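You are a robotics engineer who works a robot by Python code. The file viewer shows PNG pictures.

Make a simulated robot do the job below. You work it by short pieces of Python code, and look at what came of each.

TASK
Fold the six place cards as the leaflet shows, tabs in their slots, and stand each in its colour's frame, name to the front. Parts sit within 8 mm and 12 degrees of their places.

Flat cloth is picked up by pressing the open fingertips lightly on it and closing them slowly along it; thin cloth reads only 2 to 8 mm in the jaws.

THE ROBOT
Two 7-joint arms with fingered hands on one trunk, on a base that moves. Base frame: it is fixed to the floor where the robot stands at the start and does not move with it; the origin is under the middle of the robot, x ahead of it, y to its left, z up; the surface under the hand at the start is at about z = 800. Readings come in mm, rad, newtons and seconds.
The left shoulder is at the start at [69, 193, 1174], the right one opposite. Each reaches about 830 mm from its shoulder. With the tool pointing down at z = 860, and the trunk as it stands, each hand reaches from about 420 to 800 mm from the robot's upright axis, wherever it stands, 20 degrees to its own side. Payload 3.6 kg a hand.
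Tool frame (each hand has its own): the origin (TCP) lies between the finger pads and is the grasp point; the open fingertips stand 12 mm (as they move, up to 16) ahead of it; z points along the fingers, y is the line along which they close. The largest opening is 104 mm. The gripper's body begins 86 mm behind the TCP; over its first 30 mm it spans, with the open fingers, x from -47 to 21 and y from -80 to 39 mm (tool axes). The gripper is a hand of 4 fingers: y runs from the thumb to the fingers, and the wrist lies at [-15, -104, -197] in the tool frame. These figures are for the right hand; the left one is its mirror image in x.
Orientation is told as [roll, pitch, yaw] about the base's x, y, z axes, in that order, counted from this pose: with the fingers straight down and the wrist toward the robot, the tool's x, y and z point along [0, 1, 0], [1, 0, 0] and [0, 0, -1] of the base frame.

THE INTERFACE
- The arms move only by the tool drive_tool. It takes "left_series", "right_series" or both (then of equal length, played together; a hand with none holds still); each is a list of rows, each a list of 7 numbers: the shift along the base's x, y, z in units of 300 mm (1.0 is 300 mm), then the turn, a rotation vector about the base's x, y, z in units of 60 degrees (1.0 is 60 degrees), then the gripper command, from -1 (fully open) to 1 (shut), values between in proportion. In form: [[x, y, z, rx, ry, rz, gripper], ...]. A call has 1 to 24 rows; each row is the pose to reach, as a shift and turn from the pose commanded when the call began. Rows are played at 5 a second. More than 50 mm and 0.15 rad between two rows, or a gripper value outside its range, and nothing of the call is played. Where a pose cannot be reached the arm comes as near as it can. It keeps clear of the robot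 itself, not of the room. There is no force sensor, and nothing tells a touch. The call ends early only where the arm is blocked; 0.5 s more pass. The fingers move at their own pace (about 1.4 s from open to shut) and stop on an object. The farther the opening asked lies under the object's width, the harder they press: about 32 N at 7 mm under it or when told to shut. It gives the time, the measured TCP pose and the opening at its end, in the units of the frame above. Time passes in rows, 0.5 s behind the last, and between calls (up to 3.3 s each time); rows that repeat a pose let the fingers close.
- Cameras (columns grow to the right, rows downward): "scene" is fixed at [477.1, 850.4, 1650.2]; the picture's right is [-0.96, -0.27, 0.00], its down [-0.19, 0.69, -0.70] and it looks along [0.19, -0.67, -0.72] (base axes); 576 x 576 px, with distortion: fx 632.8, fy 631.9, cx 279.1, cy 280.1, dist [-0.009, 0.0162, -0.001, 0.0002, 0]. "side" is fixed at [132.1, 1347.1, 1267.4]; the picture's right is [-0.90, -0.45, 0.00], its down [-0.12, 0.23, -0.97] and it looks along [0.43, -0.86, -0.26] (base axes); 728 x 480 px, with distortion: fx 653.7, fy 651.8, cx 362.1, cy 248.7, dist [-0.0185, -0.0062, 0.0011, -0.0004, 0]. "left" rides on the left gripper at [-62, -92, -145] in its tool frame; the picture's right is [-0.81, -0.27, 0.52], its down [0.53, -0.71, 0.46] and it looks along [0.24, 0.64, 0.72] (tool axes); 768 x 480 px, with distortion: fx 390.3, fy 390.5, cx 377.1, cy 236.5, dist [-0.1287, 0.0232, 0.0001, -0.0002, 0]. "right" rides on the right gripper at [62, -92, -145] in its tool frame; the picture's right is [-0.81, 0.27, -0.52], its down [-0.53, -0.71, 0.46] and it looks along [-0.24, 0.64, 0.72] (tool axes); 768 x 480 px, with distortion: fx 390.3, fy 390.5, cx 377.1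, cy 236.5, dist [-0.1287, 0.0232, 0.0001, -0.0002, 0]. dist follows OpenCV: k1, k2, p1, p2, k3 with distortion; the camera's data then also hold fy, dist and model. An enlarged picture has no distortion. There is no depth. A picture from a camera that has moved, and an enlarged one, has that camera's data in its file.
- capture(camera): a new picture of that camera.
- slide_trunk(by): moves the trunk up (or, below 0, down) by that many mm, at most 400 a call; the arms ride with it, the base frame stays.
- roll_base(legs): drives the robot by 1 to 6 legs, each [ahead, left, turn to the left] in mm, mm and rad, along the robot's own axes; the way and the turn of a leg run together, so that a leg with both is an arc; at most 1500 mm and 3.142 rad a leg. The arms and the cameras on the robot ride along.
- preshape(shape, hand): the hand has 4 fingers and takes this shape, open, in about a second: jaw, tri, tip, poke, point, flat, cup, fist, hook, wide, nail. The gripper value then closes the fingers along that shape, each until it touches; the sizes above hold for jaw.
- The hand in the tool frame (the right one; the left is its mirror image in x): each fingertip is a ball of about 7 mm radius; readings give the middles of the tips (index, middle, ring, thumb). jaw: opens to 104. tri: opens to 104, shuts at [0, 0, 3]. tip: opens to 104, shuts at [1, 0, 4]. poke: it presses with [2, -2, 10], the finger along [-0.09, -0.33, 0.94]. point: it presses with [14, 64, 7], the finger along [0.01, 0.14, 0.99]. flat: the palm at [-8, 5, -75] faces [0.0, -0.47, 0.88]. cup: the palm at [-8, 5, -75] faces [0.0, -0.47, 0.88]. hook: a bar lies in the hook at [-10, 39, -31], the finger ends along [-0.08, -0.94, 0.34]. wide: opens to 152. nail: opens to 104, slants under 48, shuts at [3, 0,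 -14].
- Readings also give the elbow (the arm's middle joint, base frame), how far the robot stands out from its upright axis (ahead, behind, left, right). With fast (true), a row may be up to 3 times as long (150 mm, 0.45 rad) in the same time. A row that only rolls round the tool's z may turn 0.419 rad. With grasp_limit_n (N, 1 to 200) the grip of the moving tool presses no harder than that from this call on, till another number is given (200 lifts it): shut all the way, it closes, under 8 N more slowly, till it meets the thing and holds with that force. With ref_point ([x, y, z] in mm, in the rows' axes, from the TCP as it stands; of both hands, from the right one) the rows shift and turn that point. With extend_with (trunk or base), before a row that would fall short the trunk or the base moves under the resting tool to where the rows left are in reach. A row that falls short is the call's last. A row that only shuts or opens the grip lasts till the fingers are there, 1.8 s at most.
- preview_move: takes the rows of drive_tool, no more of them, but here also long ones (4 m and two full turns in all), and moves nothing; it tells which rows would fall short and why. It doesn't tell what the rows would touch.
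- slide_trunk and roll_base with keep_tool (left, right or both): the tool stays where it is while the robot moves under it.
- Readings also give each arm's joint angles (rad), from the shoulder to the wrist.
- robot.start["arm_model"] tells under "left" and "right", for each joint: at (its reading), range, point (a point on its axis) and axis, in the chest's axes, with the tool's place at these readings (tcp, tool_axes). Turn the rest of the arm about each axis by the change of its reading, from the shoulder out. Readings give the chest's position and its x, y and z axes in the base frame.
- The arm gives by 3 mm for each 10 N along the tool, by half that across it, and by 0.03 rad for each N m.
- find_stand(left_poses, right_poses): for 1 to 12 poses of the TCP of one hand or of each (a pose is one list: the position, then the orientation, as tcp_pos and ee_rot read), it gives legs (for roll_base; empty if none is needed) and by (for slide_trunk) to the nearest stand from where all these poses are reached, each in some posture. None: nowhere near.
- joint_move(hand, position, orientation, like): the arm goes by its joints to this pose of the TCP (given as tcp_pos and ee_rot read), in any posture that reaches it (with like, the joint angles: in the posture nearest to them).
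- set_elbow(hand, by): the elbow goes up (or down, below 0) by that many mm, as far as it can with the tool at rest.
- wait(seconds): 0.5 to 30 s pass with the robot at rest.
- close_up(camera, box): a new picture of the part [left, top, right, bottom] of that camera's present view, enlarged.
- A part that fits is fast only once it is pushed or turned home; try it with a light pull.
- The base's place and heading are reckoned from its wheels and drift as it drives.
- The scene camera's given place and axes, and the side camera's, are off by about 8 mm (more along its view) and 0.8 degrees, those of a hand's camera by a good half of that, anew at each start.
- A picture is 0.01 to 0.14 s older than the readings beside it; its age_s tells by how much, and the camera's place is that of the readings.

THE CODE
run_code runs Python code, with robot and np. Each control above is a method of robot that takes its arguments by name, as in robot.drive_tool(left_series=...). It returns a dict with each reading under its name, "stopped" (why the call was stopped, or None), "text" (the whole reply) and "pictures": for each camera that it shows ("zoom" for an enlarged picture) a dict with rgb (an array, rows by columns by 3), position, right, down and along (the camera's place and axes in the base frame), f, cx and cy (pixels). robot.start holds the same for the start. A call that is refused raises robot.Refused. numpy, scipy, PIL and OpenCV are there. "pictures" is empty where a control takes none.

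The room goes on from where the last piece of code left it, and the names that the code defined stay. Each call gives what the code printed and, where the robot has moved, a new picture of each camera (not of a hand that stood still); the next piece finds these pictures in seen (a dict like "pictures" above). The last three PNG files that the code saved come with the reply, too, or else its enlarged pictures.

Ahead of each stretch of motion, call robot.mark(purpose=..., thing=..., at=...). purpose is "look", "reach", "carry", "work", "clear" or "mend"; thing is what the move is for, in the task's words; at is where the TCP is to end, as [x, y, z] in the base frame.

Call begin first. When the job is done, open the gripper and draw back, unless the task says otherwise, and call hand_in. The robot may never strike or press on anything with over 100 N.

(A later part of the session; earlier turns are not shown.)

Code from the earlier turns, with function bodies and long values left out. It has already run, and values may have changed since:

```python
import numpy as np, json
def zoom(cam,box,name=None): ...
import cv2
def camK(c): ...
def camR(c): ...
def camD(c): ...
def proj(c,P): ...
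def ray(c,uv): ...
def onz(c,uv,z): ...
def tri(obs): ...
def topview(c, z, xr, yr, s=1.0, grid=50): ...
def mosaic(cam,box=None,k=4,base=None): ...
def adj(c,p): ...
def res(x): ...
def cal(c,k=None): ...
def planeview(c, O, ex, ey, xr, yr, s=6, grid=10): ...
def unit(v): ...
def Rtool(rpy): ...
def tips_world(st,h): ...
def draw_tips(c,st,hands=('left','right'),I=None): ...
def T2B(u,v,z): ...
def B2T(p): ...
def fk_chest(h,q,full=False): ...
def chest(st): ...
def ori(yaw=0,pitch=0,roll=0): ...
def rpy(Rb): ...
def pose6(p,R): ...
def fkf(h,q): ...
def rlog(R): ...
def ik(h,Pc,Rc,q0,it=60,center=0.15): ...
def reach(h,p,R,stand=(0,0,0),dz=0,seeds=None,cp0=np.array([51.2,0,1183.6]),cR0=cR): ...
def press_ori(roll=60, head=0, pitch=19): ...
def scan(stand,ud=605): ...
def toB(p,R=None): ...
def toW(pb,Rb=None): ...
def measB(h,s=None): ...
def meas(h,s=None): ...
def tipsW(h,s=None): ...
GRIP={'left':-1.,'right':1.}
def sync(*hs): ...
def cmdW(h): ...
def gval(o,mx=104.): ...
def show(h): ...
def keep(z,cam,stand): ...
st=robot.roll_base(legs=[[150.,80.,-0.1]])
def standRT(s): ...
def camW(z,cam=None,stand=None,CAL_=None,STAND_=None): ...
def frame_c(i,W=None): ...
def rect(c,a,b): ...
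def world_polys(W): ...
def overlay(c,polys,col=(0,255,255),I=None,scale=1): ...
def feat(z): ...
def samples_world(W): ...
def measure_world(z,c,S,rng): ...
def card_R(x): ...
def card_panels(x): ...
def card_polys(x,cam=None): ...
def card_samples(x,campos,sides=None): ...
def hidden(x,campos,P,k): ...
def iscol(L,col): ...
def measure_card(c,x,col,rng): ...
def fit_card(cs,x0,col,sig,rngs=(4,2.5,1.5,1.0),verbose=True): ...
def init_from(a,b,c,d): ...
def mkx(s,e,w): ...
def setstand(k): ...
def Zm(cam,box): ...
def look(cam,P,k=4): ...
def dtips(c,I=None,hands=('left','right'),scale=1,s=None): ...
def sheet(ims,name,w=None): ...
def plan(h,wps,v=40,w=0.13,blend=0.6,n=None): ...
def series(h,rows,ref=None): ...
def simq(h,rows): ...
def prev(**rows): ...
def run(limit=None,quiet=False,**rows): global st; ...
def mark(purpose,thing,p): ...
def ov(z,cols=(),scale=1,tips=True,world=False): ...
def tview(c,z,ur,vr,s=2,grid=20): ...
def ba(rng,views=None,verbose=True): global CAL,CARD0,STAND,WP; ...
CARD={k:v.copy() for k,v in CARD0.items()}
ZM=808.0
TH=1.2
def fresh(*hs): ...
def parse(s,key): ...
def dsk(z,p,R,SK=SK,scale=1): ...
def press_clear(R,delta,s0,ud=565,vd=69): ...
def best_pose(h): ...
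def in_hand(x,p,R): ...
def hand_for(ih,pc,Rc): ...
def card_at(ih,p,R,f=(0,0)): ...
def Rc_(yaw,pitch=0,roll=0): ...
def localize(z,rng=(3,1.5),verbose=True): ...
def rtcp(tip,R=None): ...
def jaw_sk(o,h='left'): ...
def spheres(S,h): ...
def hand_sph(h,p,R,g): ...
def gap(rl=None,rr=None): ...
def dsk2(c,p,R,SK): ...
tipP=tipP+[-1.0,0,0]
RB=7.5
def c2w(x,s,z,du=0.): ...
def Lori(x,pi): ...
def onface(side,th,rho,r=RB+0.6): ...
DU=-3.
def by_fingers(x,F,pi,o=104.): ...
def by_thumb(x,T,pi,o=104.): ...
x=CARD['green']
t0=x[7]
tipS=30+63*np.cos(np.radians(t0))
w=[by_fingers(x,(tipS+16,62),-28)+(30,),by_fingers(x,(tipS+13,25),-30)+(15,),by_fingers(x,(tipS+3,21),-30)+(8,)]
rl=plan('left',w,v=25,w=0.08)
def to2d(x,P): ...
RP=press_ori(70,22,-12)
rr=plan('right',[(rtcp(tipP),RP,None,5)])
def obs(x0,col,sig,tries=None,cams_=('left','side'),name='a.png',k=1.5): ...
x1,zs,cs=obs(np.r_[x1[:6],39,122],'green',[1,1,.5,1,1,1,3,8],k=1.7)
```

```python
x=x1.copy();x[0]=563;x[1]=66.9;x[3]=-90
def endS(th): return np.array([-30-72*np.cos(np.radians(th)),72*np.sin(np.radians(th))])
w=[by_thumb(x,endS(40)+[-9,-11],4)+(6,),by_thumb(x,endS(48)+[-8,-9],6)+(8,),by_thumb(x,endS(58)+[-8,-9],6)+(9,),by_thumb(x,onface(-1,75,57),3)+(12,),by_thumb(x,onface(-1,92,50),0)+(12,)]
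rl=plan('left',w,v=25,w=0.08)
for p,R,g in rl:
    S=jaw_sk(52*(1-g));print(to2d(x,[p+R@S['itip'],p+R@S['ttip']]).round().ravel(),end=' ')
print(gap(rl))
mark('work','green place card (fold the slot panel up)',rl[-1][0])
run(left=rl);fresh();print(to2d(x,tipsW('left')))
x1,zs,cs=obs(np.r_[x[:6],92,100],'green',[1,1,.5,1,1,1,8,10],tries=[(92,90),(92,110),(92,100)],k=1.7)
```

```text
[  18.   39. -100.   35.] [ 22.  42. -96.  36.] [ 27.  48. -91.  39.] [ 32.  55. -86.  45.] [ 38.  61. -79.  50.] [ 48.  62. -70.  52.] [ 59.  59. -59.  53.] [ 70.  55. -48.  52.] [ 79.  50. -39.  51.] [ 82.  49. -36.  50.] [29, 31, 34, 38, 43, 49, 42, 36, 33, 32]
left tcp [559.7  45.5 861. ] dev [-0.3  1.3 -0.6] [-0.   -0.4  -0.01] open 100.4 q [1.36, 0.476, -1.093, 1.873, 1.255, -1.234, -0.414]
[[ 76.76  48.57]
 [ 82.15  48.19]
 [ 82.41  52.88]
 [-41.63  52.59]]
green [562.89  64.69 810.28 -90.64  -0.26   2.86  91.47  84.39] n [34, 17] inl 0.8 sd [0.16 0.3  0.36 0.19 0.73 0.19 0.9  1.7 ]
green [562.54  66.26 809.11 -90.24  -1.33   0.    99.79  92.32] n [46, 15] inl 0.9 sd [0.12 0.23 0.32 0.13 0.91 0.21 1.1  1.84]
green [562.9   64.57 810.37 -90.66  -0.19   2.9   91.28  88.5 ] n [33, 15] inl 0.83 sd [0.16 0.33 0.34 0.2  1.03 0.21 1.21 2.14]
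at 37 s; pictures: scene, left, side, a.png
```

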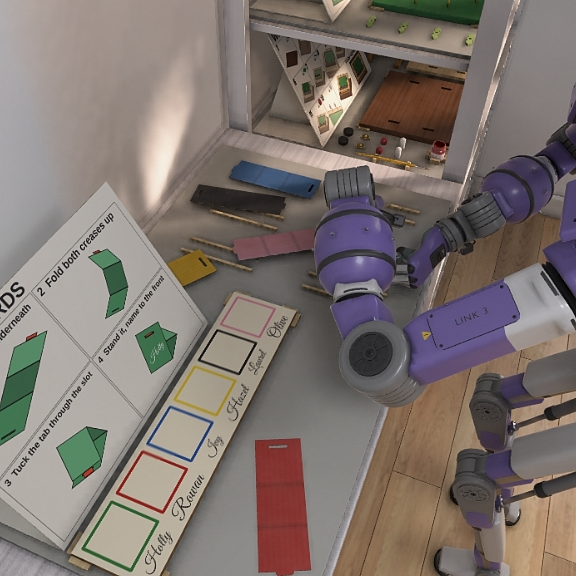

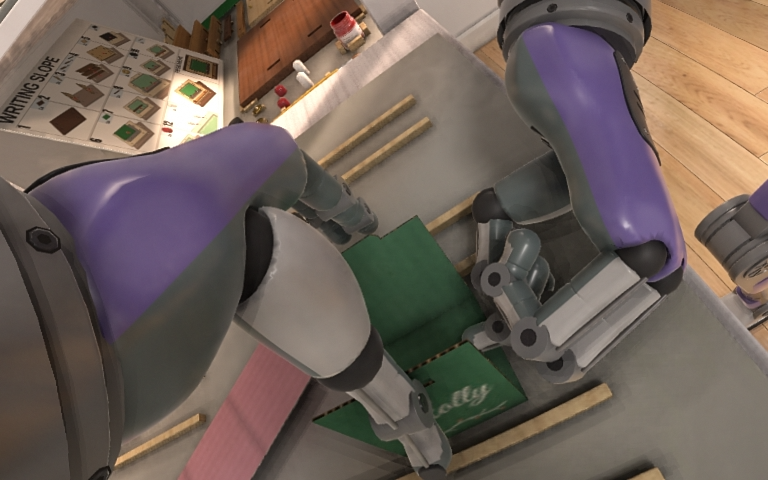

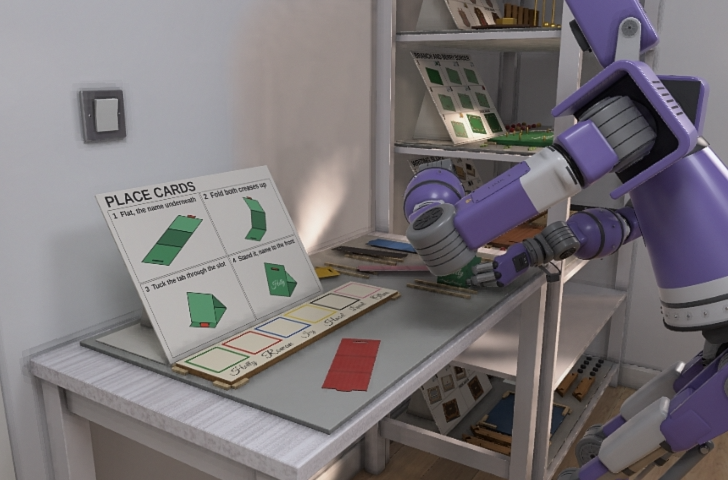

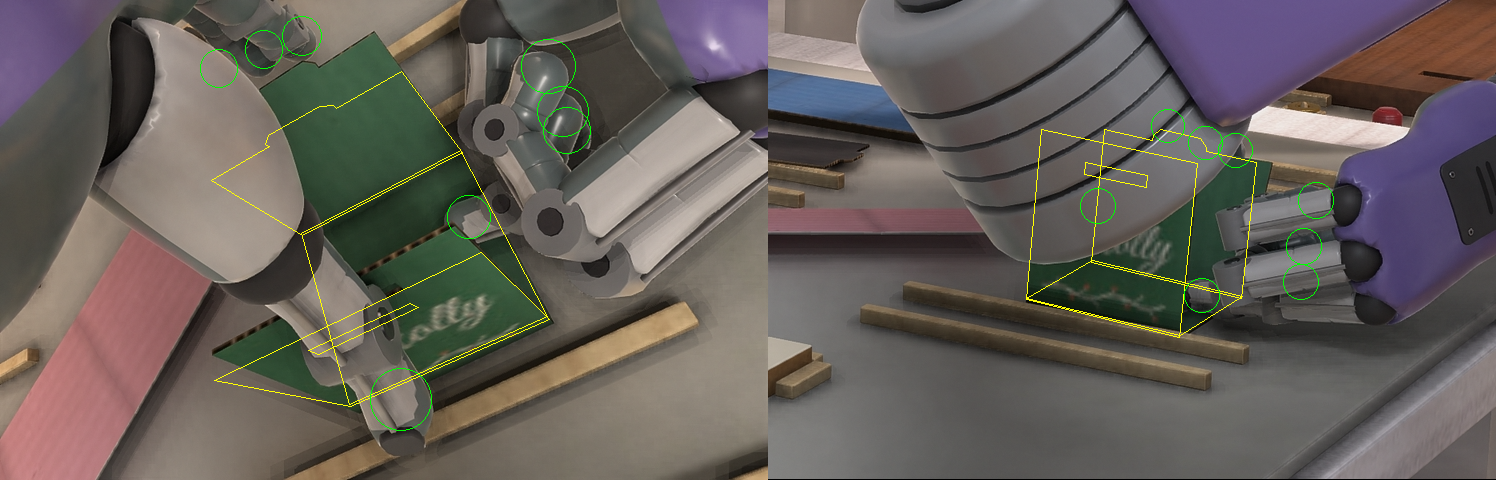

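```python
def coarse(cs,x,col,A,B):
    ms=[iscol(feat(c),col)[::3,::3] for c in cs];best=[]
    for a in A:
        for b in B:
            y=np.r_[x[:6],a,b];s=0
            for c,m in zip(cs,ms):
                im=np.zeros(m.shape,np.uint8)
                for k,P in enumerate(card_polys(y,c)):
                    if k!=2: cv2.fillPoly(im,[np.clip(proj(c,P)/3*8,-3e4,3e4).astype(np.int32)],1,shift=3)
                s+=(m&(im>0)).sum()-0.25*((~m)&(im>0)).sum()
            best.append((s,a,b))
    return max(best)[1:]
f=coarse(cs,x,'green',range(70,115,3),range(50,110,3));print(f)
x1=fit_card(cs,np.r_[x[:6],f],'green',[1,1,.3,1,.5,.5,8,8],rngs=(3,2,1))
print(st['left_fingertips'],st['left_opening'])
sheet([dtips(c,overlay(c,card_polys(x1,c),(255,255,0))) for c in cs],'a.png')
```

```text
(100, 56)
green [562.6   66.27 808.53 -90.2   -0.58   0.03  99.11  62.83] n [56, 19] inl 0.91 sd [0.11 0.2  0.2  0.08 0.3  0.17 0.47 0.59]
[[-5.6, 53.7, 3.6], [10.3, 59.0, 4.1], [27.9, 59.2, -0.5], [1.1, -64.7, -1.0]] 100.4
at 37 s; pictures: a.png
```

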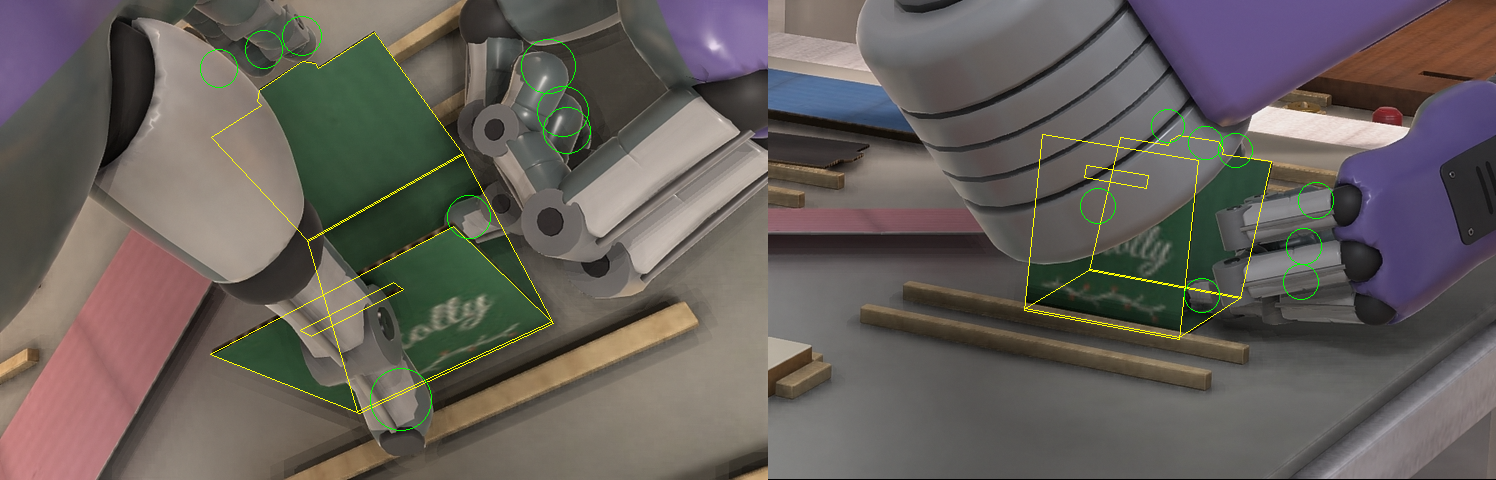

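```python
pt=tipsW('left')[3]
za=look('left',pt+[0,-10,5],3);zb=look('right',pt+[0,-40,0],1.0);zc_=look('side',[563,85,850],6);zd=look('scene',[563,85,850],6)
sheet([ov(za,[x1]),ov(zb,[x1])],'a.png');sheet([ov(zc_,[],tips=False),ov(zd,[x1])],'b.png')
```

```text
at 37 s; pictures: a.png, b.png
```

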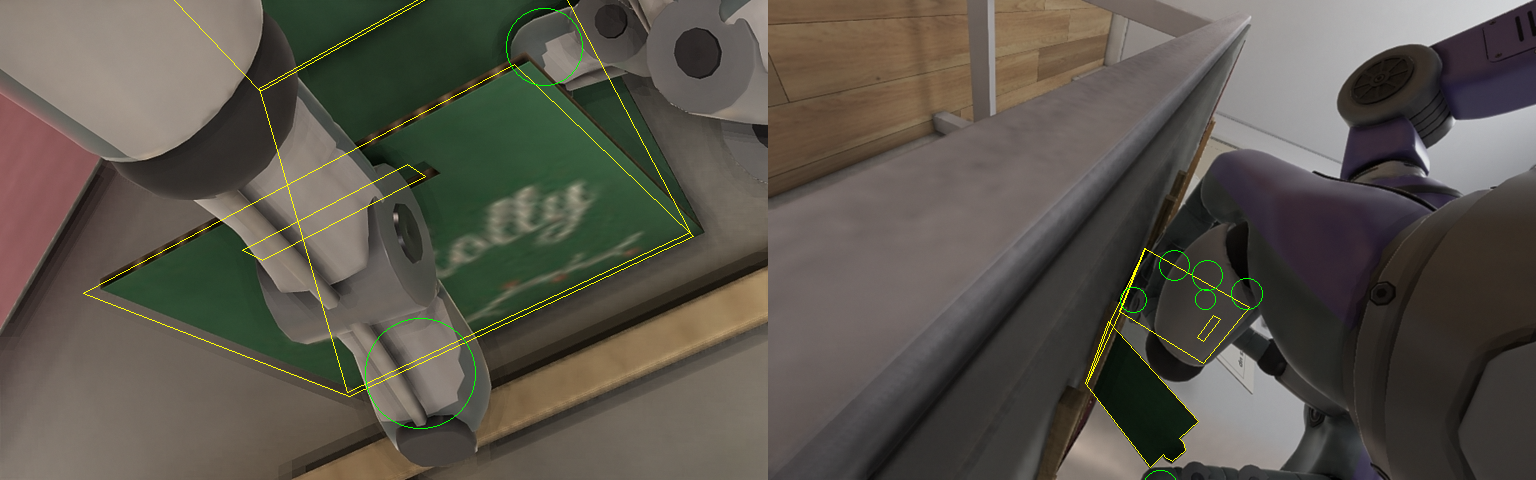

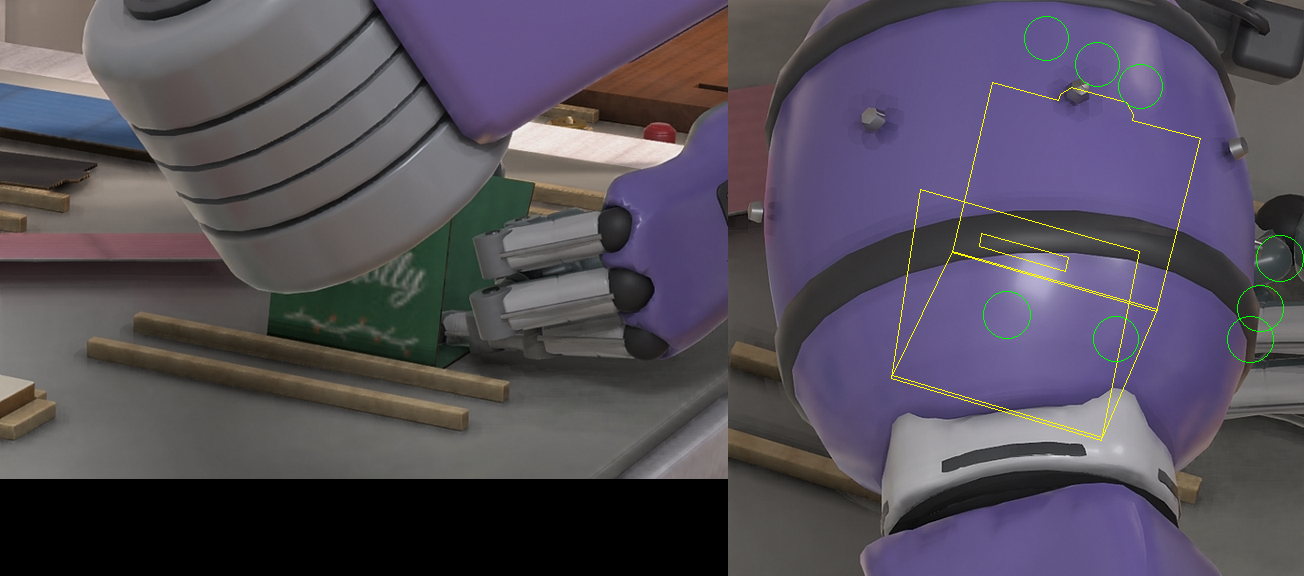

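```python
x=np.r_[562.7,66.3,808.6,-90.1,0,0,99,63]
def by_both(x,T,F):
    T=np.array(T,float);F=np.array(F,float);d=F-T;L=np.linalg.norm(d)
    pi=np.degrees(np.arctan2(d[1],d[0])+np.arcsin(1.3/L))
    return by_fingers(x,F,pi,min(104,L-14))
w=[by_both(x,(-35,53),(69,45))+(9,),by_both(x,(-33,55),(52,50))+(8,),by_both(x,(-31,48),(33,47))+(8,),by_both(x,onface(-1,100,42),onface(1,119,40))+(6,)]
rl=plan('left',w,v=25,w=0.08)
for p,R,g in rl:
    S=jaw_sk(52*(1-g));print(to2d(x,[p+R@S['itip'],p+R@S['ttip']]).round().ravel(),end=' ')
print(gap(rl))
mark('work','green place card (bring tab and slot together)',rl[-1][0])
run(left=rl,limit=8);fresh();print(to2d(x,tipsW('left')),st['left_fingertips'])
def obs(x0,col,sig=(1,1,.3,1,.5,.5,8,8),A=None,B=None,cams_=('left','side'),name='a.png',k=2.2,zc=840):
    zs=[look(c,[x0[0],x0[1],zc],{'left':k,'side':6,'scene':5,'right':1.5}[c]) for c in cams_]
    cs=[]
    for z in zs:
        c=camW(z)
        if z['cam'] in('left','right'):
            zz=Zm(z['cam'],[154,96,614,384] if False else [200,90,680,480]);l=localize(zz,verbose=False)
            for kk in('position','right','down','along'): c[kk]=l[kk]
        cs.append(c)
    f=coarse(cs,x0,col,A,B) if A is not None else x0[6:8]
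    xx=fit_card(cs,np.r_[x0[:6],f],col,sig,rngs=(3,2,1))
    sheet([dtips(c,overlay(c,card_polys(xx,c),(255,255,0))) for c in cs],name);return xx,zs,cs
x1,zs,cs=obs(x,'green',A=range(85,116,3),B=range(100,130,3))
```

```text
[ 79.  48. -37.  51.] [ 70.  46. -35.  53.] [ 59.  48. -34.  54.] [ 48.  49. -33.  53.] [ 37.  48. -31.  49.] [ 27.  44. -31.  46.] [ 20.  40. -31.  43.] [ 18.  39. -31.  43.] [32, 32, 31, 31, 30, 30, 30, 29]
left tcp [559.3  71.9 853.5] dev [-0.5 -0.7  0.7] [ 0.01 -0.17  0.2 ] open 84.1 q [1.358, 0.529, -1.093, 1.89, 1.265, -1.265, -0.431]
[[ 37.01  39.04]
 [ 40.65  39.9 ]
 [ 38.33  43.75]
 [-44.27  43.43]] [[-5.7, 43.3, 5.0], [11.5, 46.9, 4.0], [26.2, 44.4, 0.3], [0.2, -38.1, 4.7]]
green [562.69  67.1  808.92 -90.21  -0.     0.03  85.92  90.08] n [48, 18] inl 0.97 sd [0.11 0.2  0.3  0.08 0.45 0.15 0.54 0.34]
at 39 s; pictures: scene, left, side, a.png
```

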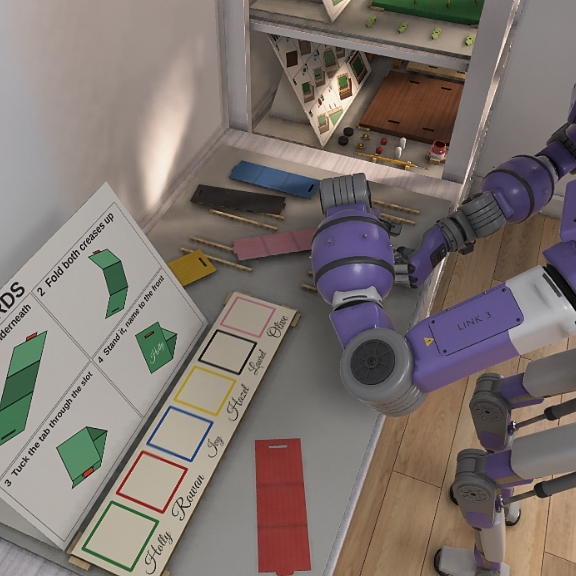

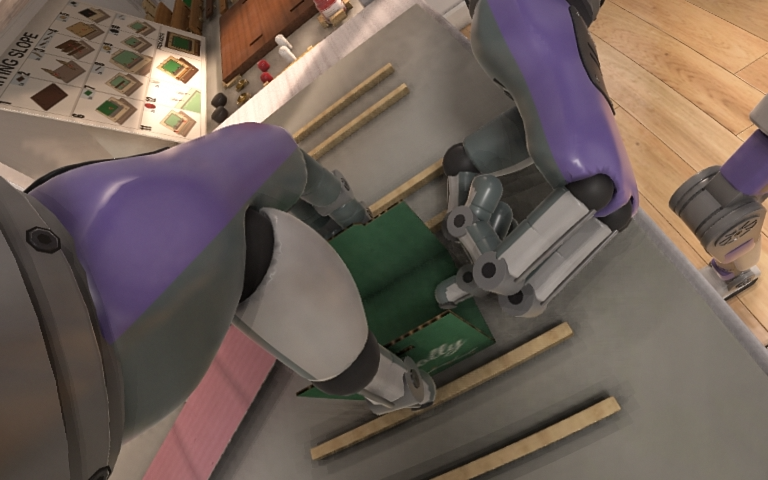

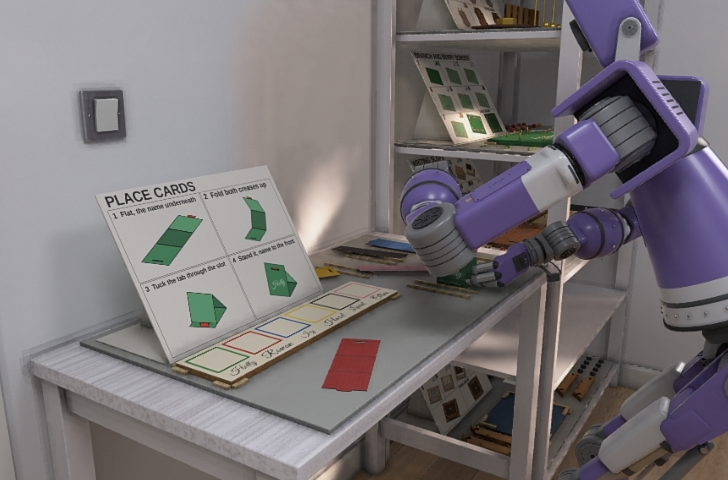

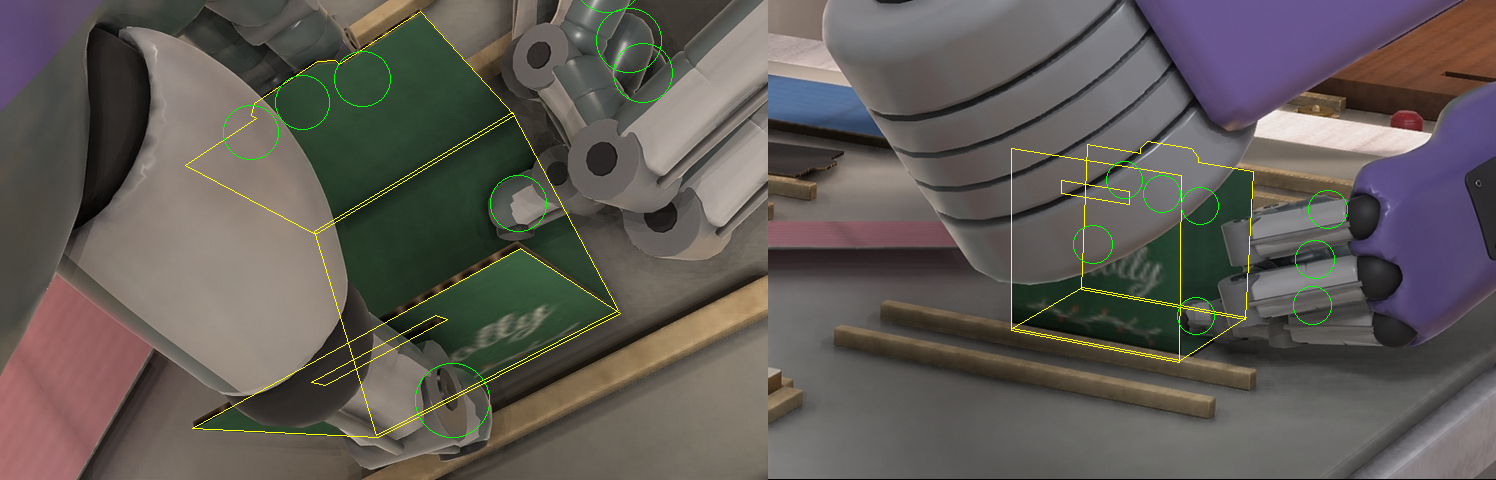

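```python
print([l for l in st['text'].split('\n') if 'left' in l])
st=robot.wait(seconds=0.5);print(st['time_s'],st['left_opening'],st['left_fingertips'])
x1,zs,cs=obs(x1,'green',A=range(80,116,3),B=range(85,125,3))
```

```text
['left_tcp_pos: [565.3, 12.6, 853.5]', 'left_ee_rot: [0.003, 0.053, -1.676]', 'left_opening: 84.1', 'left_shape: jaw', 'left_fingertips: [[-5.7, 43.3, 5.0], [11.5, 46.9, 4.0], [26.2, 44.4, 0.3], [0.2, -38.1, 4.7]]', 'left_joint angles: [1.358, 0.529, -1.093, 1.89, 1.265, -1.265, -0.431]', 'left_elbow: [481.6, 368.1, 1003.0]', "left joints allow a turn about the tool's z of: [2.793, -1.745]", 'trunk travel left (down, up): [-407.0, 129.0]']
39.9 72.7 [[-6.0, 40.5, 4.7], [10.5, 44.6, 3.1], [28.0, 43.5, 0.0], [0.6, -36.1, 4.4]]
green [562.59  67.49 809.57 -89.04  -0.05   0.6   83.9   97.86] n [34, 16] inl 0.74 sd [0.25 0.85 0.36 0.24 0.5  0.35 0.84 0.69]
at 41 s; pictures: scene, left, side, a.png
```

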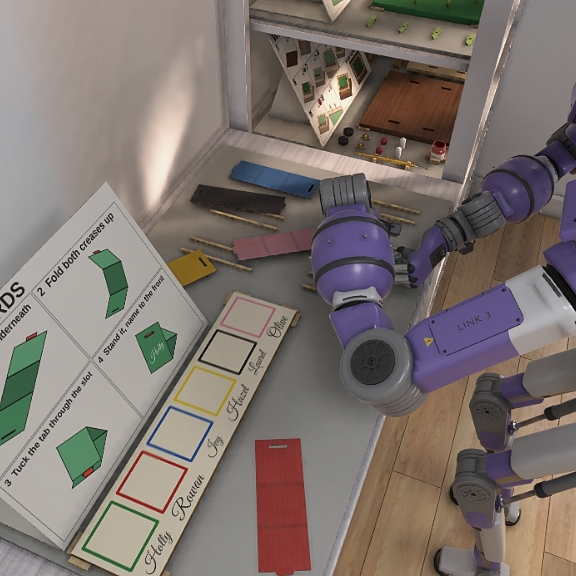

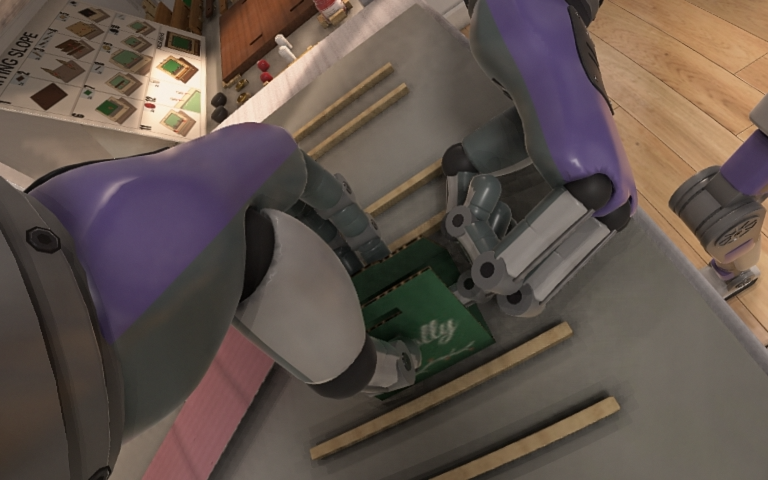

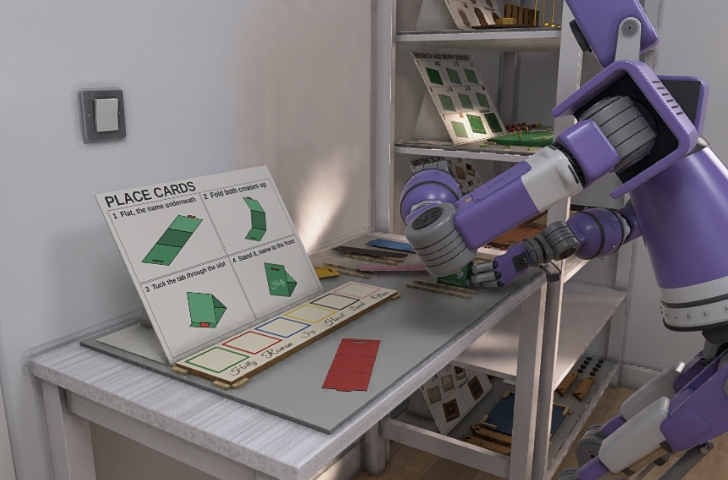

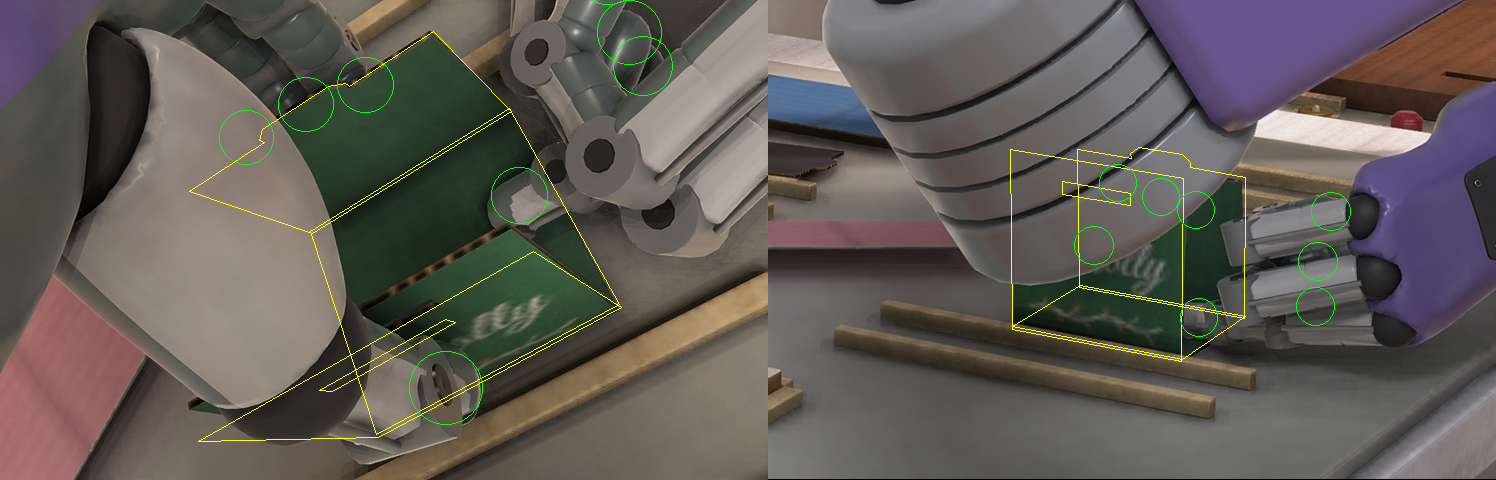

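```python
st=robot.wait(seconds=0.5);print(st['time_s'],st['left_opening'],st['left_fingertips']);fresh();print(to2d(x,tipsW('left')))
x1,zs,cs=obs(x,'green',A=range(90,120,3),B=range(100,130,3),k=2.6)
```

```text
42.7 26.8 [[-6.4, 19.5, 2.6], [10.9, 20.3, 3.9], [27.2, 15.9, 1.3], [0.0, -20.6, 3.0]]
[[ 13.19  42.61]
 [ 13.92  41.31]
 [  9.65  44.16]
 [-26.88  44.23]]
green [562.72  67.   808.56 -90.11  -0.06  -0.08 107.   125.13] n [22, 19] inl 0.88 sd [0.13 0.39 0.29 0.21 0.5  0.36 1.71 0.86]
at 43 s; pictures: scene, left, side, a.png
```

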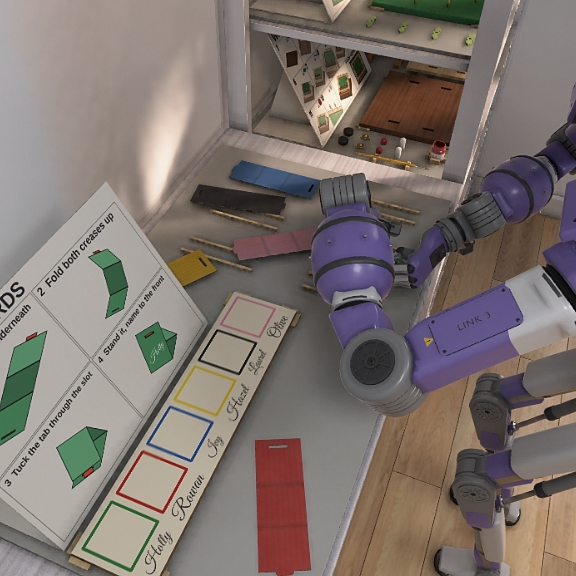

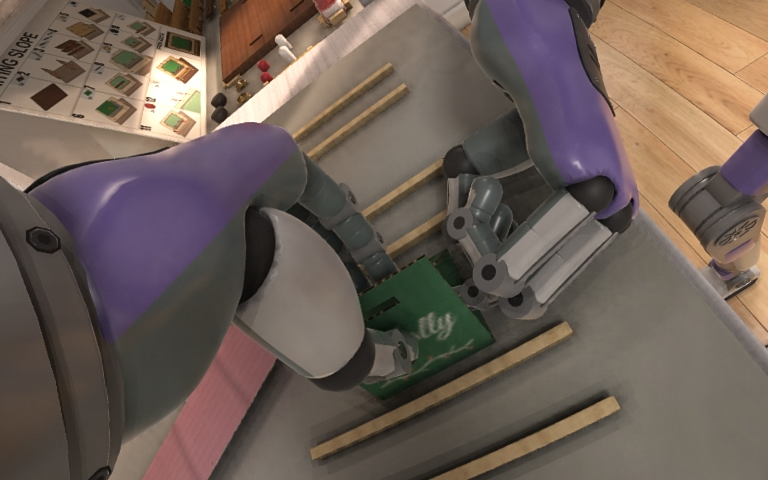

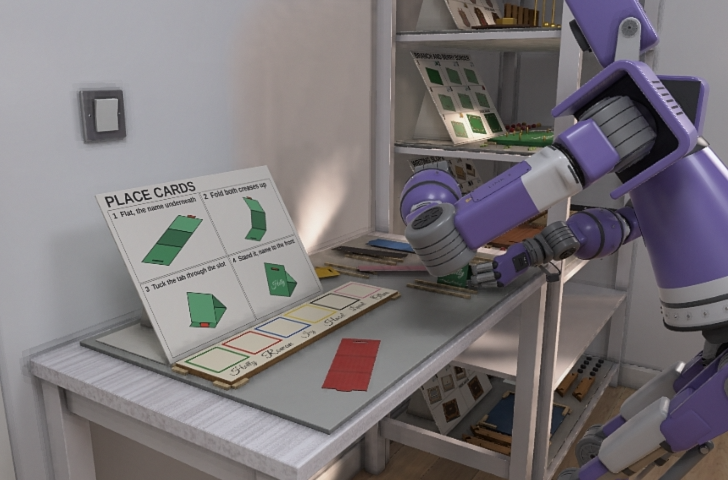

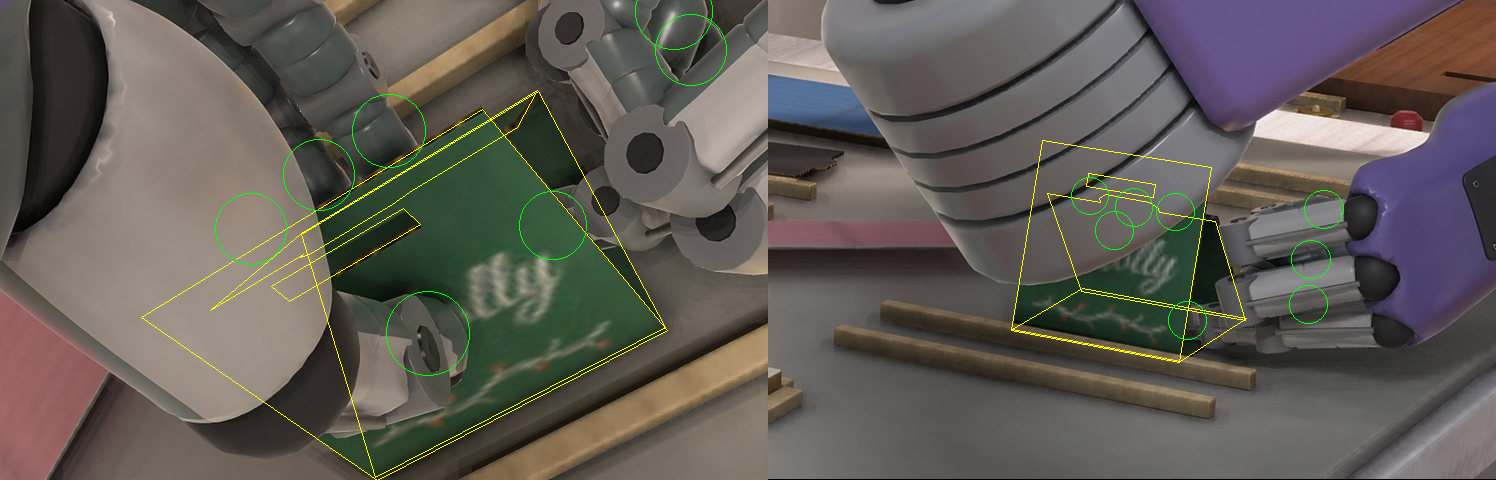

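```python
x=np.r_[x1[:2],808.6,x1[3],0,0,x1[6:]]
p,R=cmdW('left');a=card_R(x)[:,0]
mark('work','green place card (tuck the tab through the slot)',p+5*a)
o=52*(1-GRIP['left']);print(o)
g=gval(o-5)
run(left=[(p+1*a,R,g),(p+2.5*a,R,g),(p+4*a,R,g),(p+4.8*a,R,g)]);print(st['left_fingertips'])
st=robot.wait(seconds=0.6);print(st['time_s'],st['left_opening'],st['left_fingertips']);fresh();print(to2d(x,tipsW('left')))
x1,zs,cs=obs(x,'green',A=range(108,124,2),B=range(114,130,2),k=2.6)
za=look('left',c2w(x,0,52,-5),6);sheet([za],'b.png')
```

```text
34.52924843576263
left tcp [559.6  68.7 851.6] dev [-0.1  0.9 -1.2] [-0.04  0.    0.09] open 31.4 q [1.358, 0.515, -1.098, 1.881, 1.257, -1.265, -0.428]
[[-6.6, 21.3, 2.2], [10.3, 22.4, 3.9], [26.5, 22.0, -0.4], [-1.0, -23.2, 3.0]]
44.6 29.2 [[-6.6, 21.3, 2.2], [10.3, 22.4, 3.9], [26.5, 22.0, -0.4], [-0.1, -24.6, 4.3]]
[[ 21.    40.58]
 [ 22.02  38.84]
 [ 21.85  43.17]
 [-24.95  40.74]]
green [562.77  66.87 808.69 -89.97  -0.39  -0.06 109.19 115.18] n [30, 20] inl 0.92 sd [0.12 0.41 0.24 0.19 0.89 0.2  1.51 0.62]
at 45 s; pictures: scene, left, side, a.png, b.png
```

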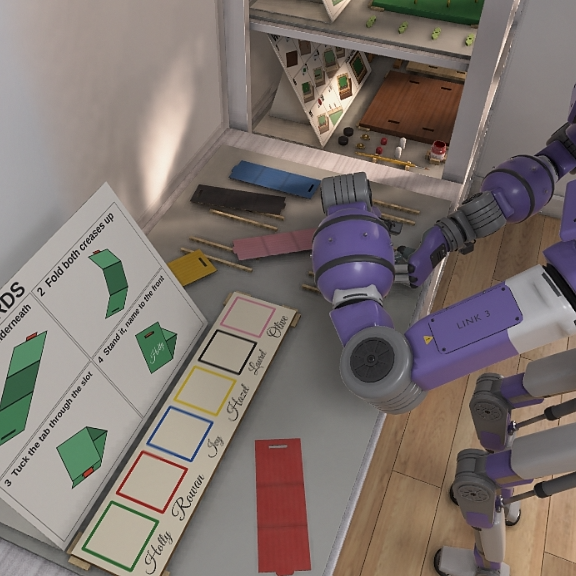

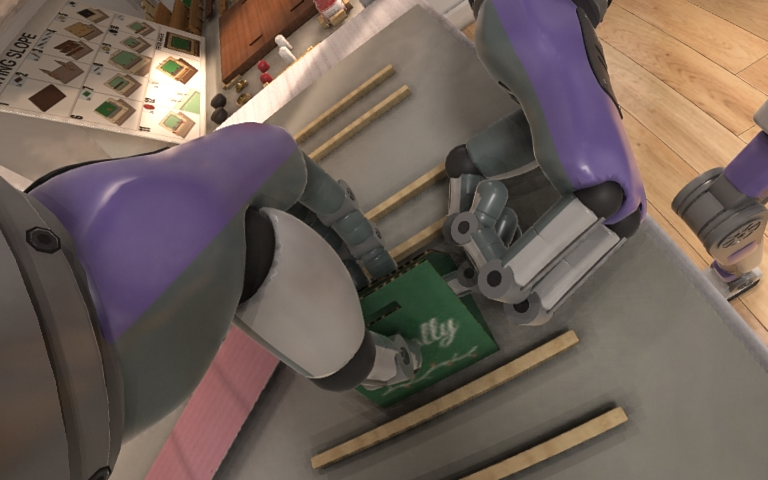

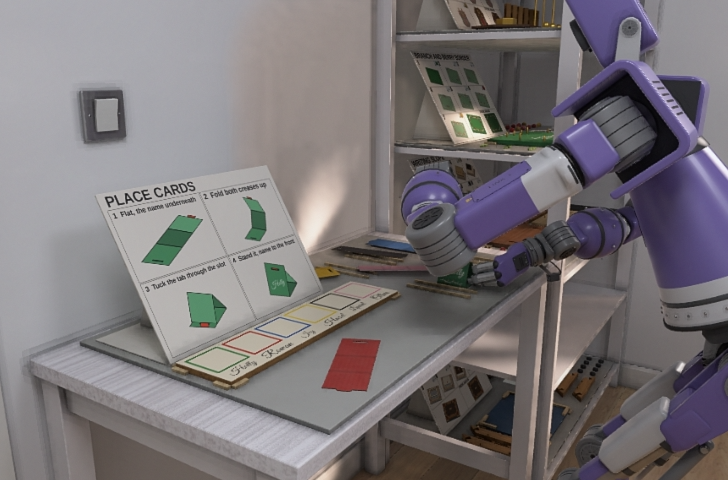

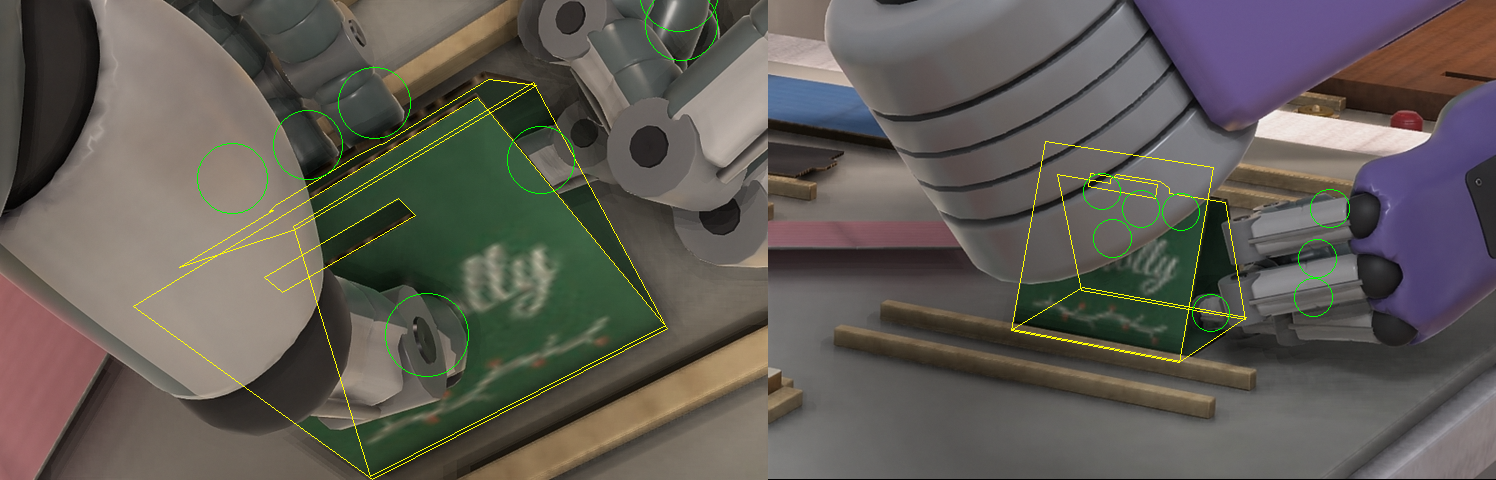

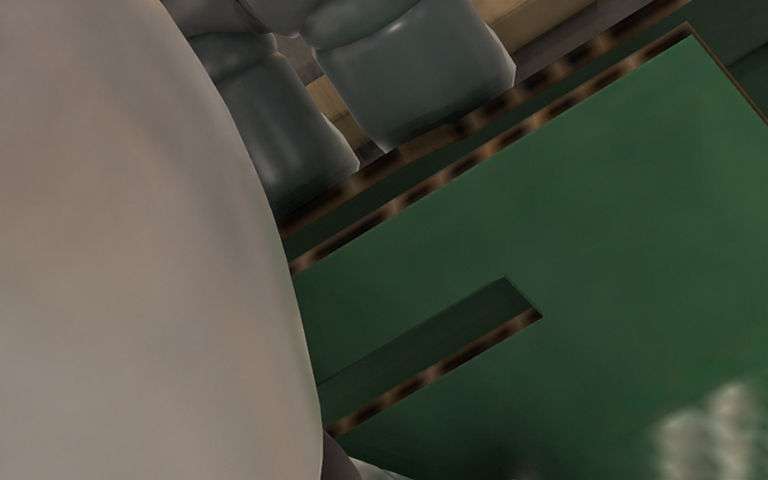

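```python
p,R=cmdW('left');g=gval(18.0)
run(left=[(p,R,g)]);print(st['time_s'],st['left_fingertips']);fresh();print(to2d(x,tipsW('left')))
x1,zs,cs=obs(x1,'green',A=range(110,124,2),B=range(114,130,2),k=2.6)
za=look('left',c2w(x,0,52,-12),5);zb=look('side',c2w(x,0,40,-30),6);sheet([za,zb],'b.png')
```

```text
left tcp [559.6  66.3 851.8] dev [-0.1 -1.5 -1. ] [-0.04  0.    0.09] open 26.4 q [1.358, 0.515, -1.098, 1.881, 1.257, -1.265, -0.426]
45.3 [[-5.3, 18.5, 3.8], [10.3, 19.1, 4.4], [27.1, 15.8, 0.5], [0.1, -20.7, 3.2]]
[[ 18.05  39.22]
 [ 18.63  38.61]
 [ 15.54  42.68]
 [-21.07  41.74]]
green [562.82  67.04 808.76 -90.    -0.33  -0.1  118.97 124.77] n [31, 22] inl 0.92 sd [0.11 0.43 0.23 0.2  0.43 0.19 0.97 0.64]
at 45 s; pictures: scene, left, side, a.png, b.png
```

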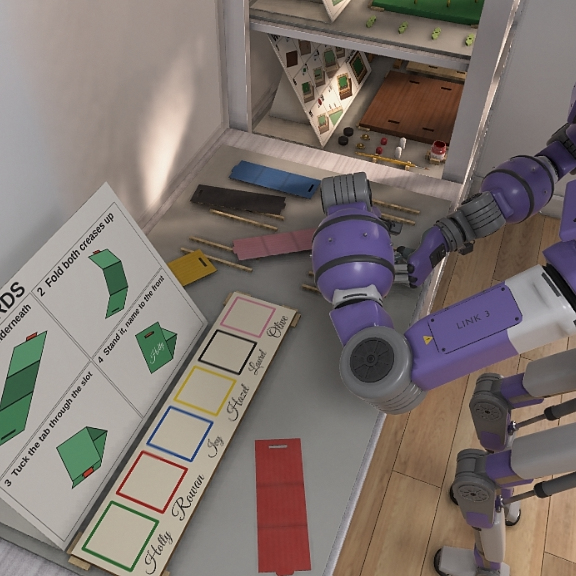

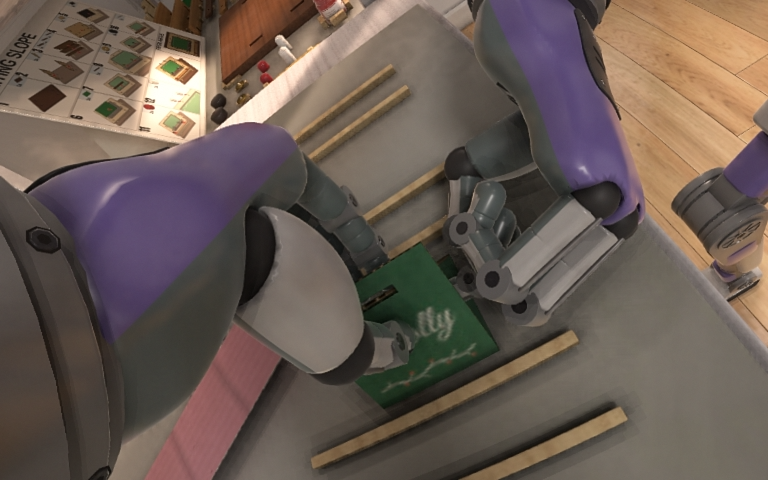

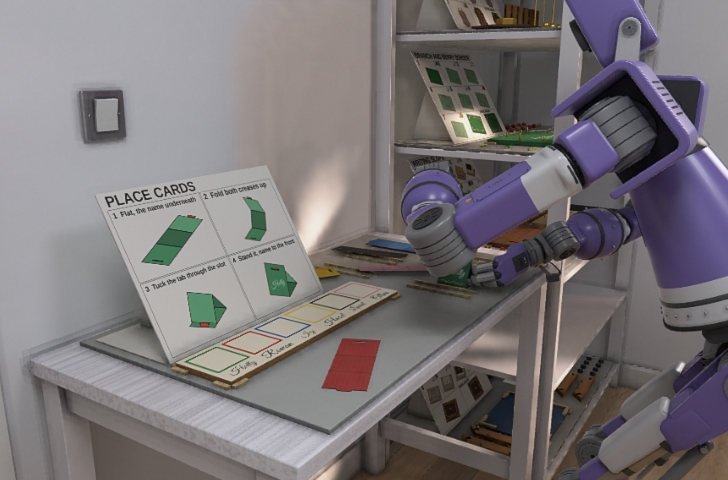

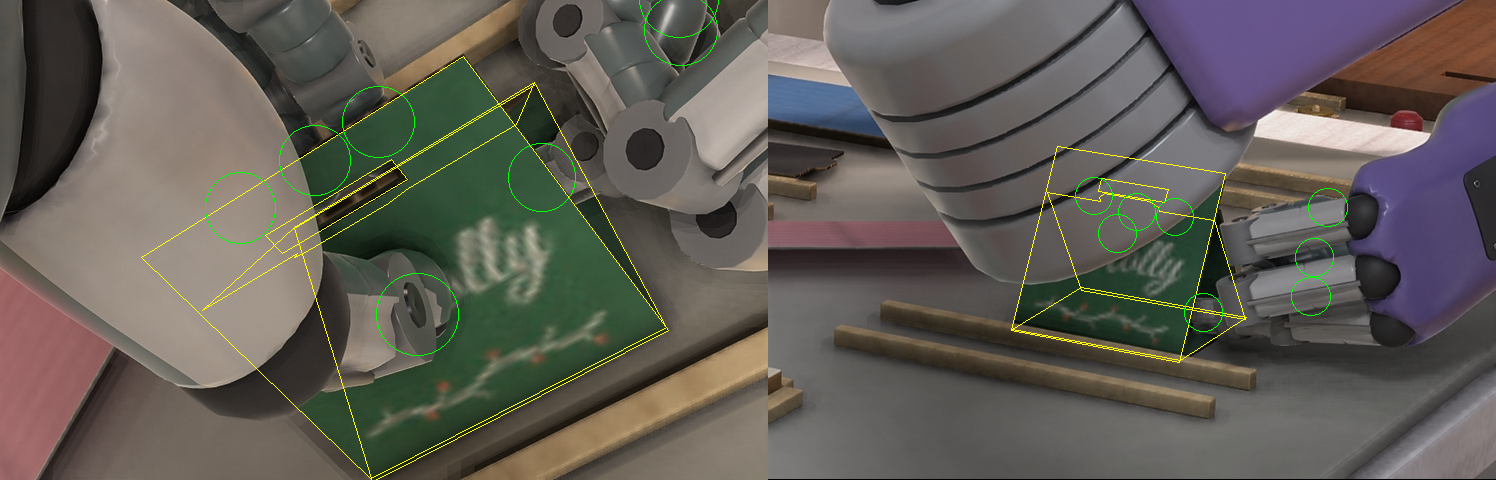

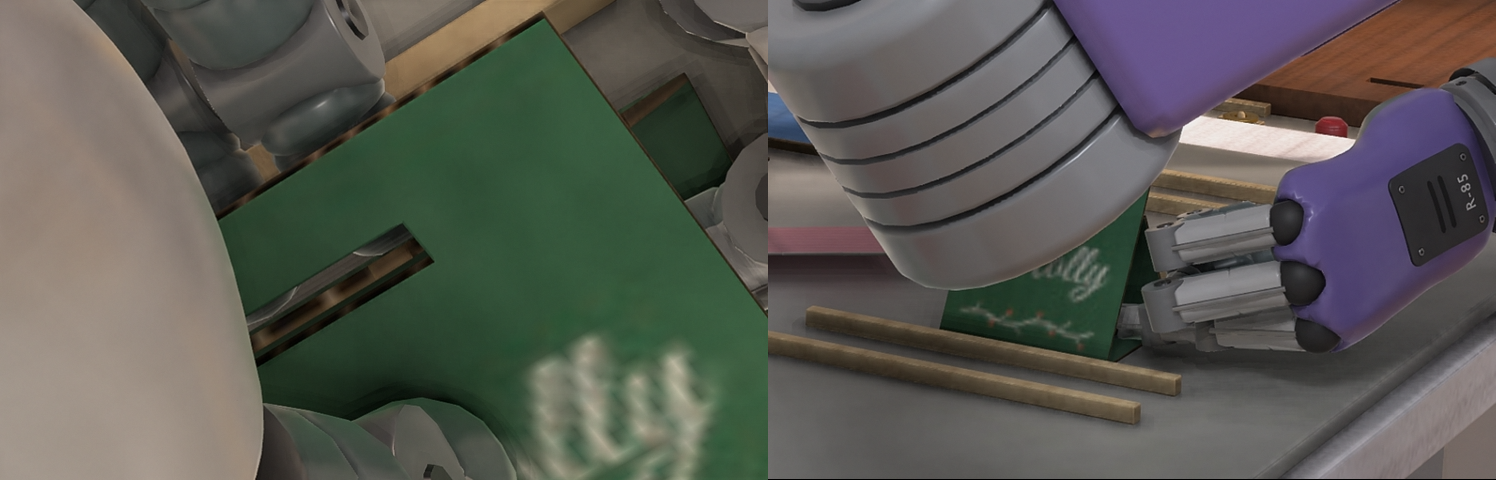

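```python
x1,zs,cs=obs(x1,'green',k=2.6)
za=look('left',c2w(x,0,52,-12),6);zb=look('right',c2w(x,10,30,-30),2);sheet([za,ov(zb,[x1])],'b.png')
```

```text
green [562.82  66.98 808.78 -90.05  -0.36  -0.09 118.91 124.7 ] n [32, 22] inl 0.93 sd [0.11 0.38 0.22 0.2  0.42 0.19 0.92 0.56]
at 45 s; pictures: a.png, b.png
```

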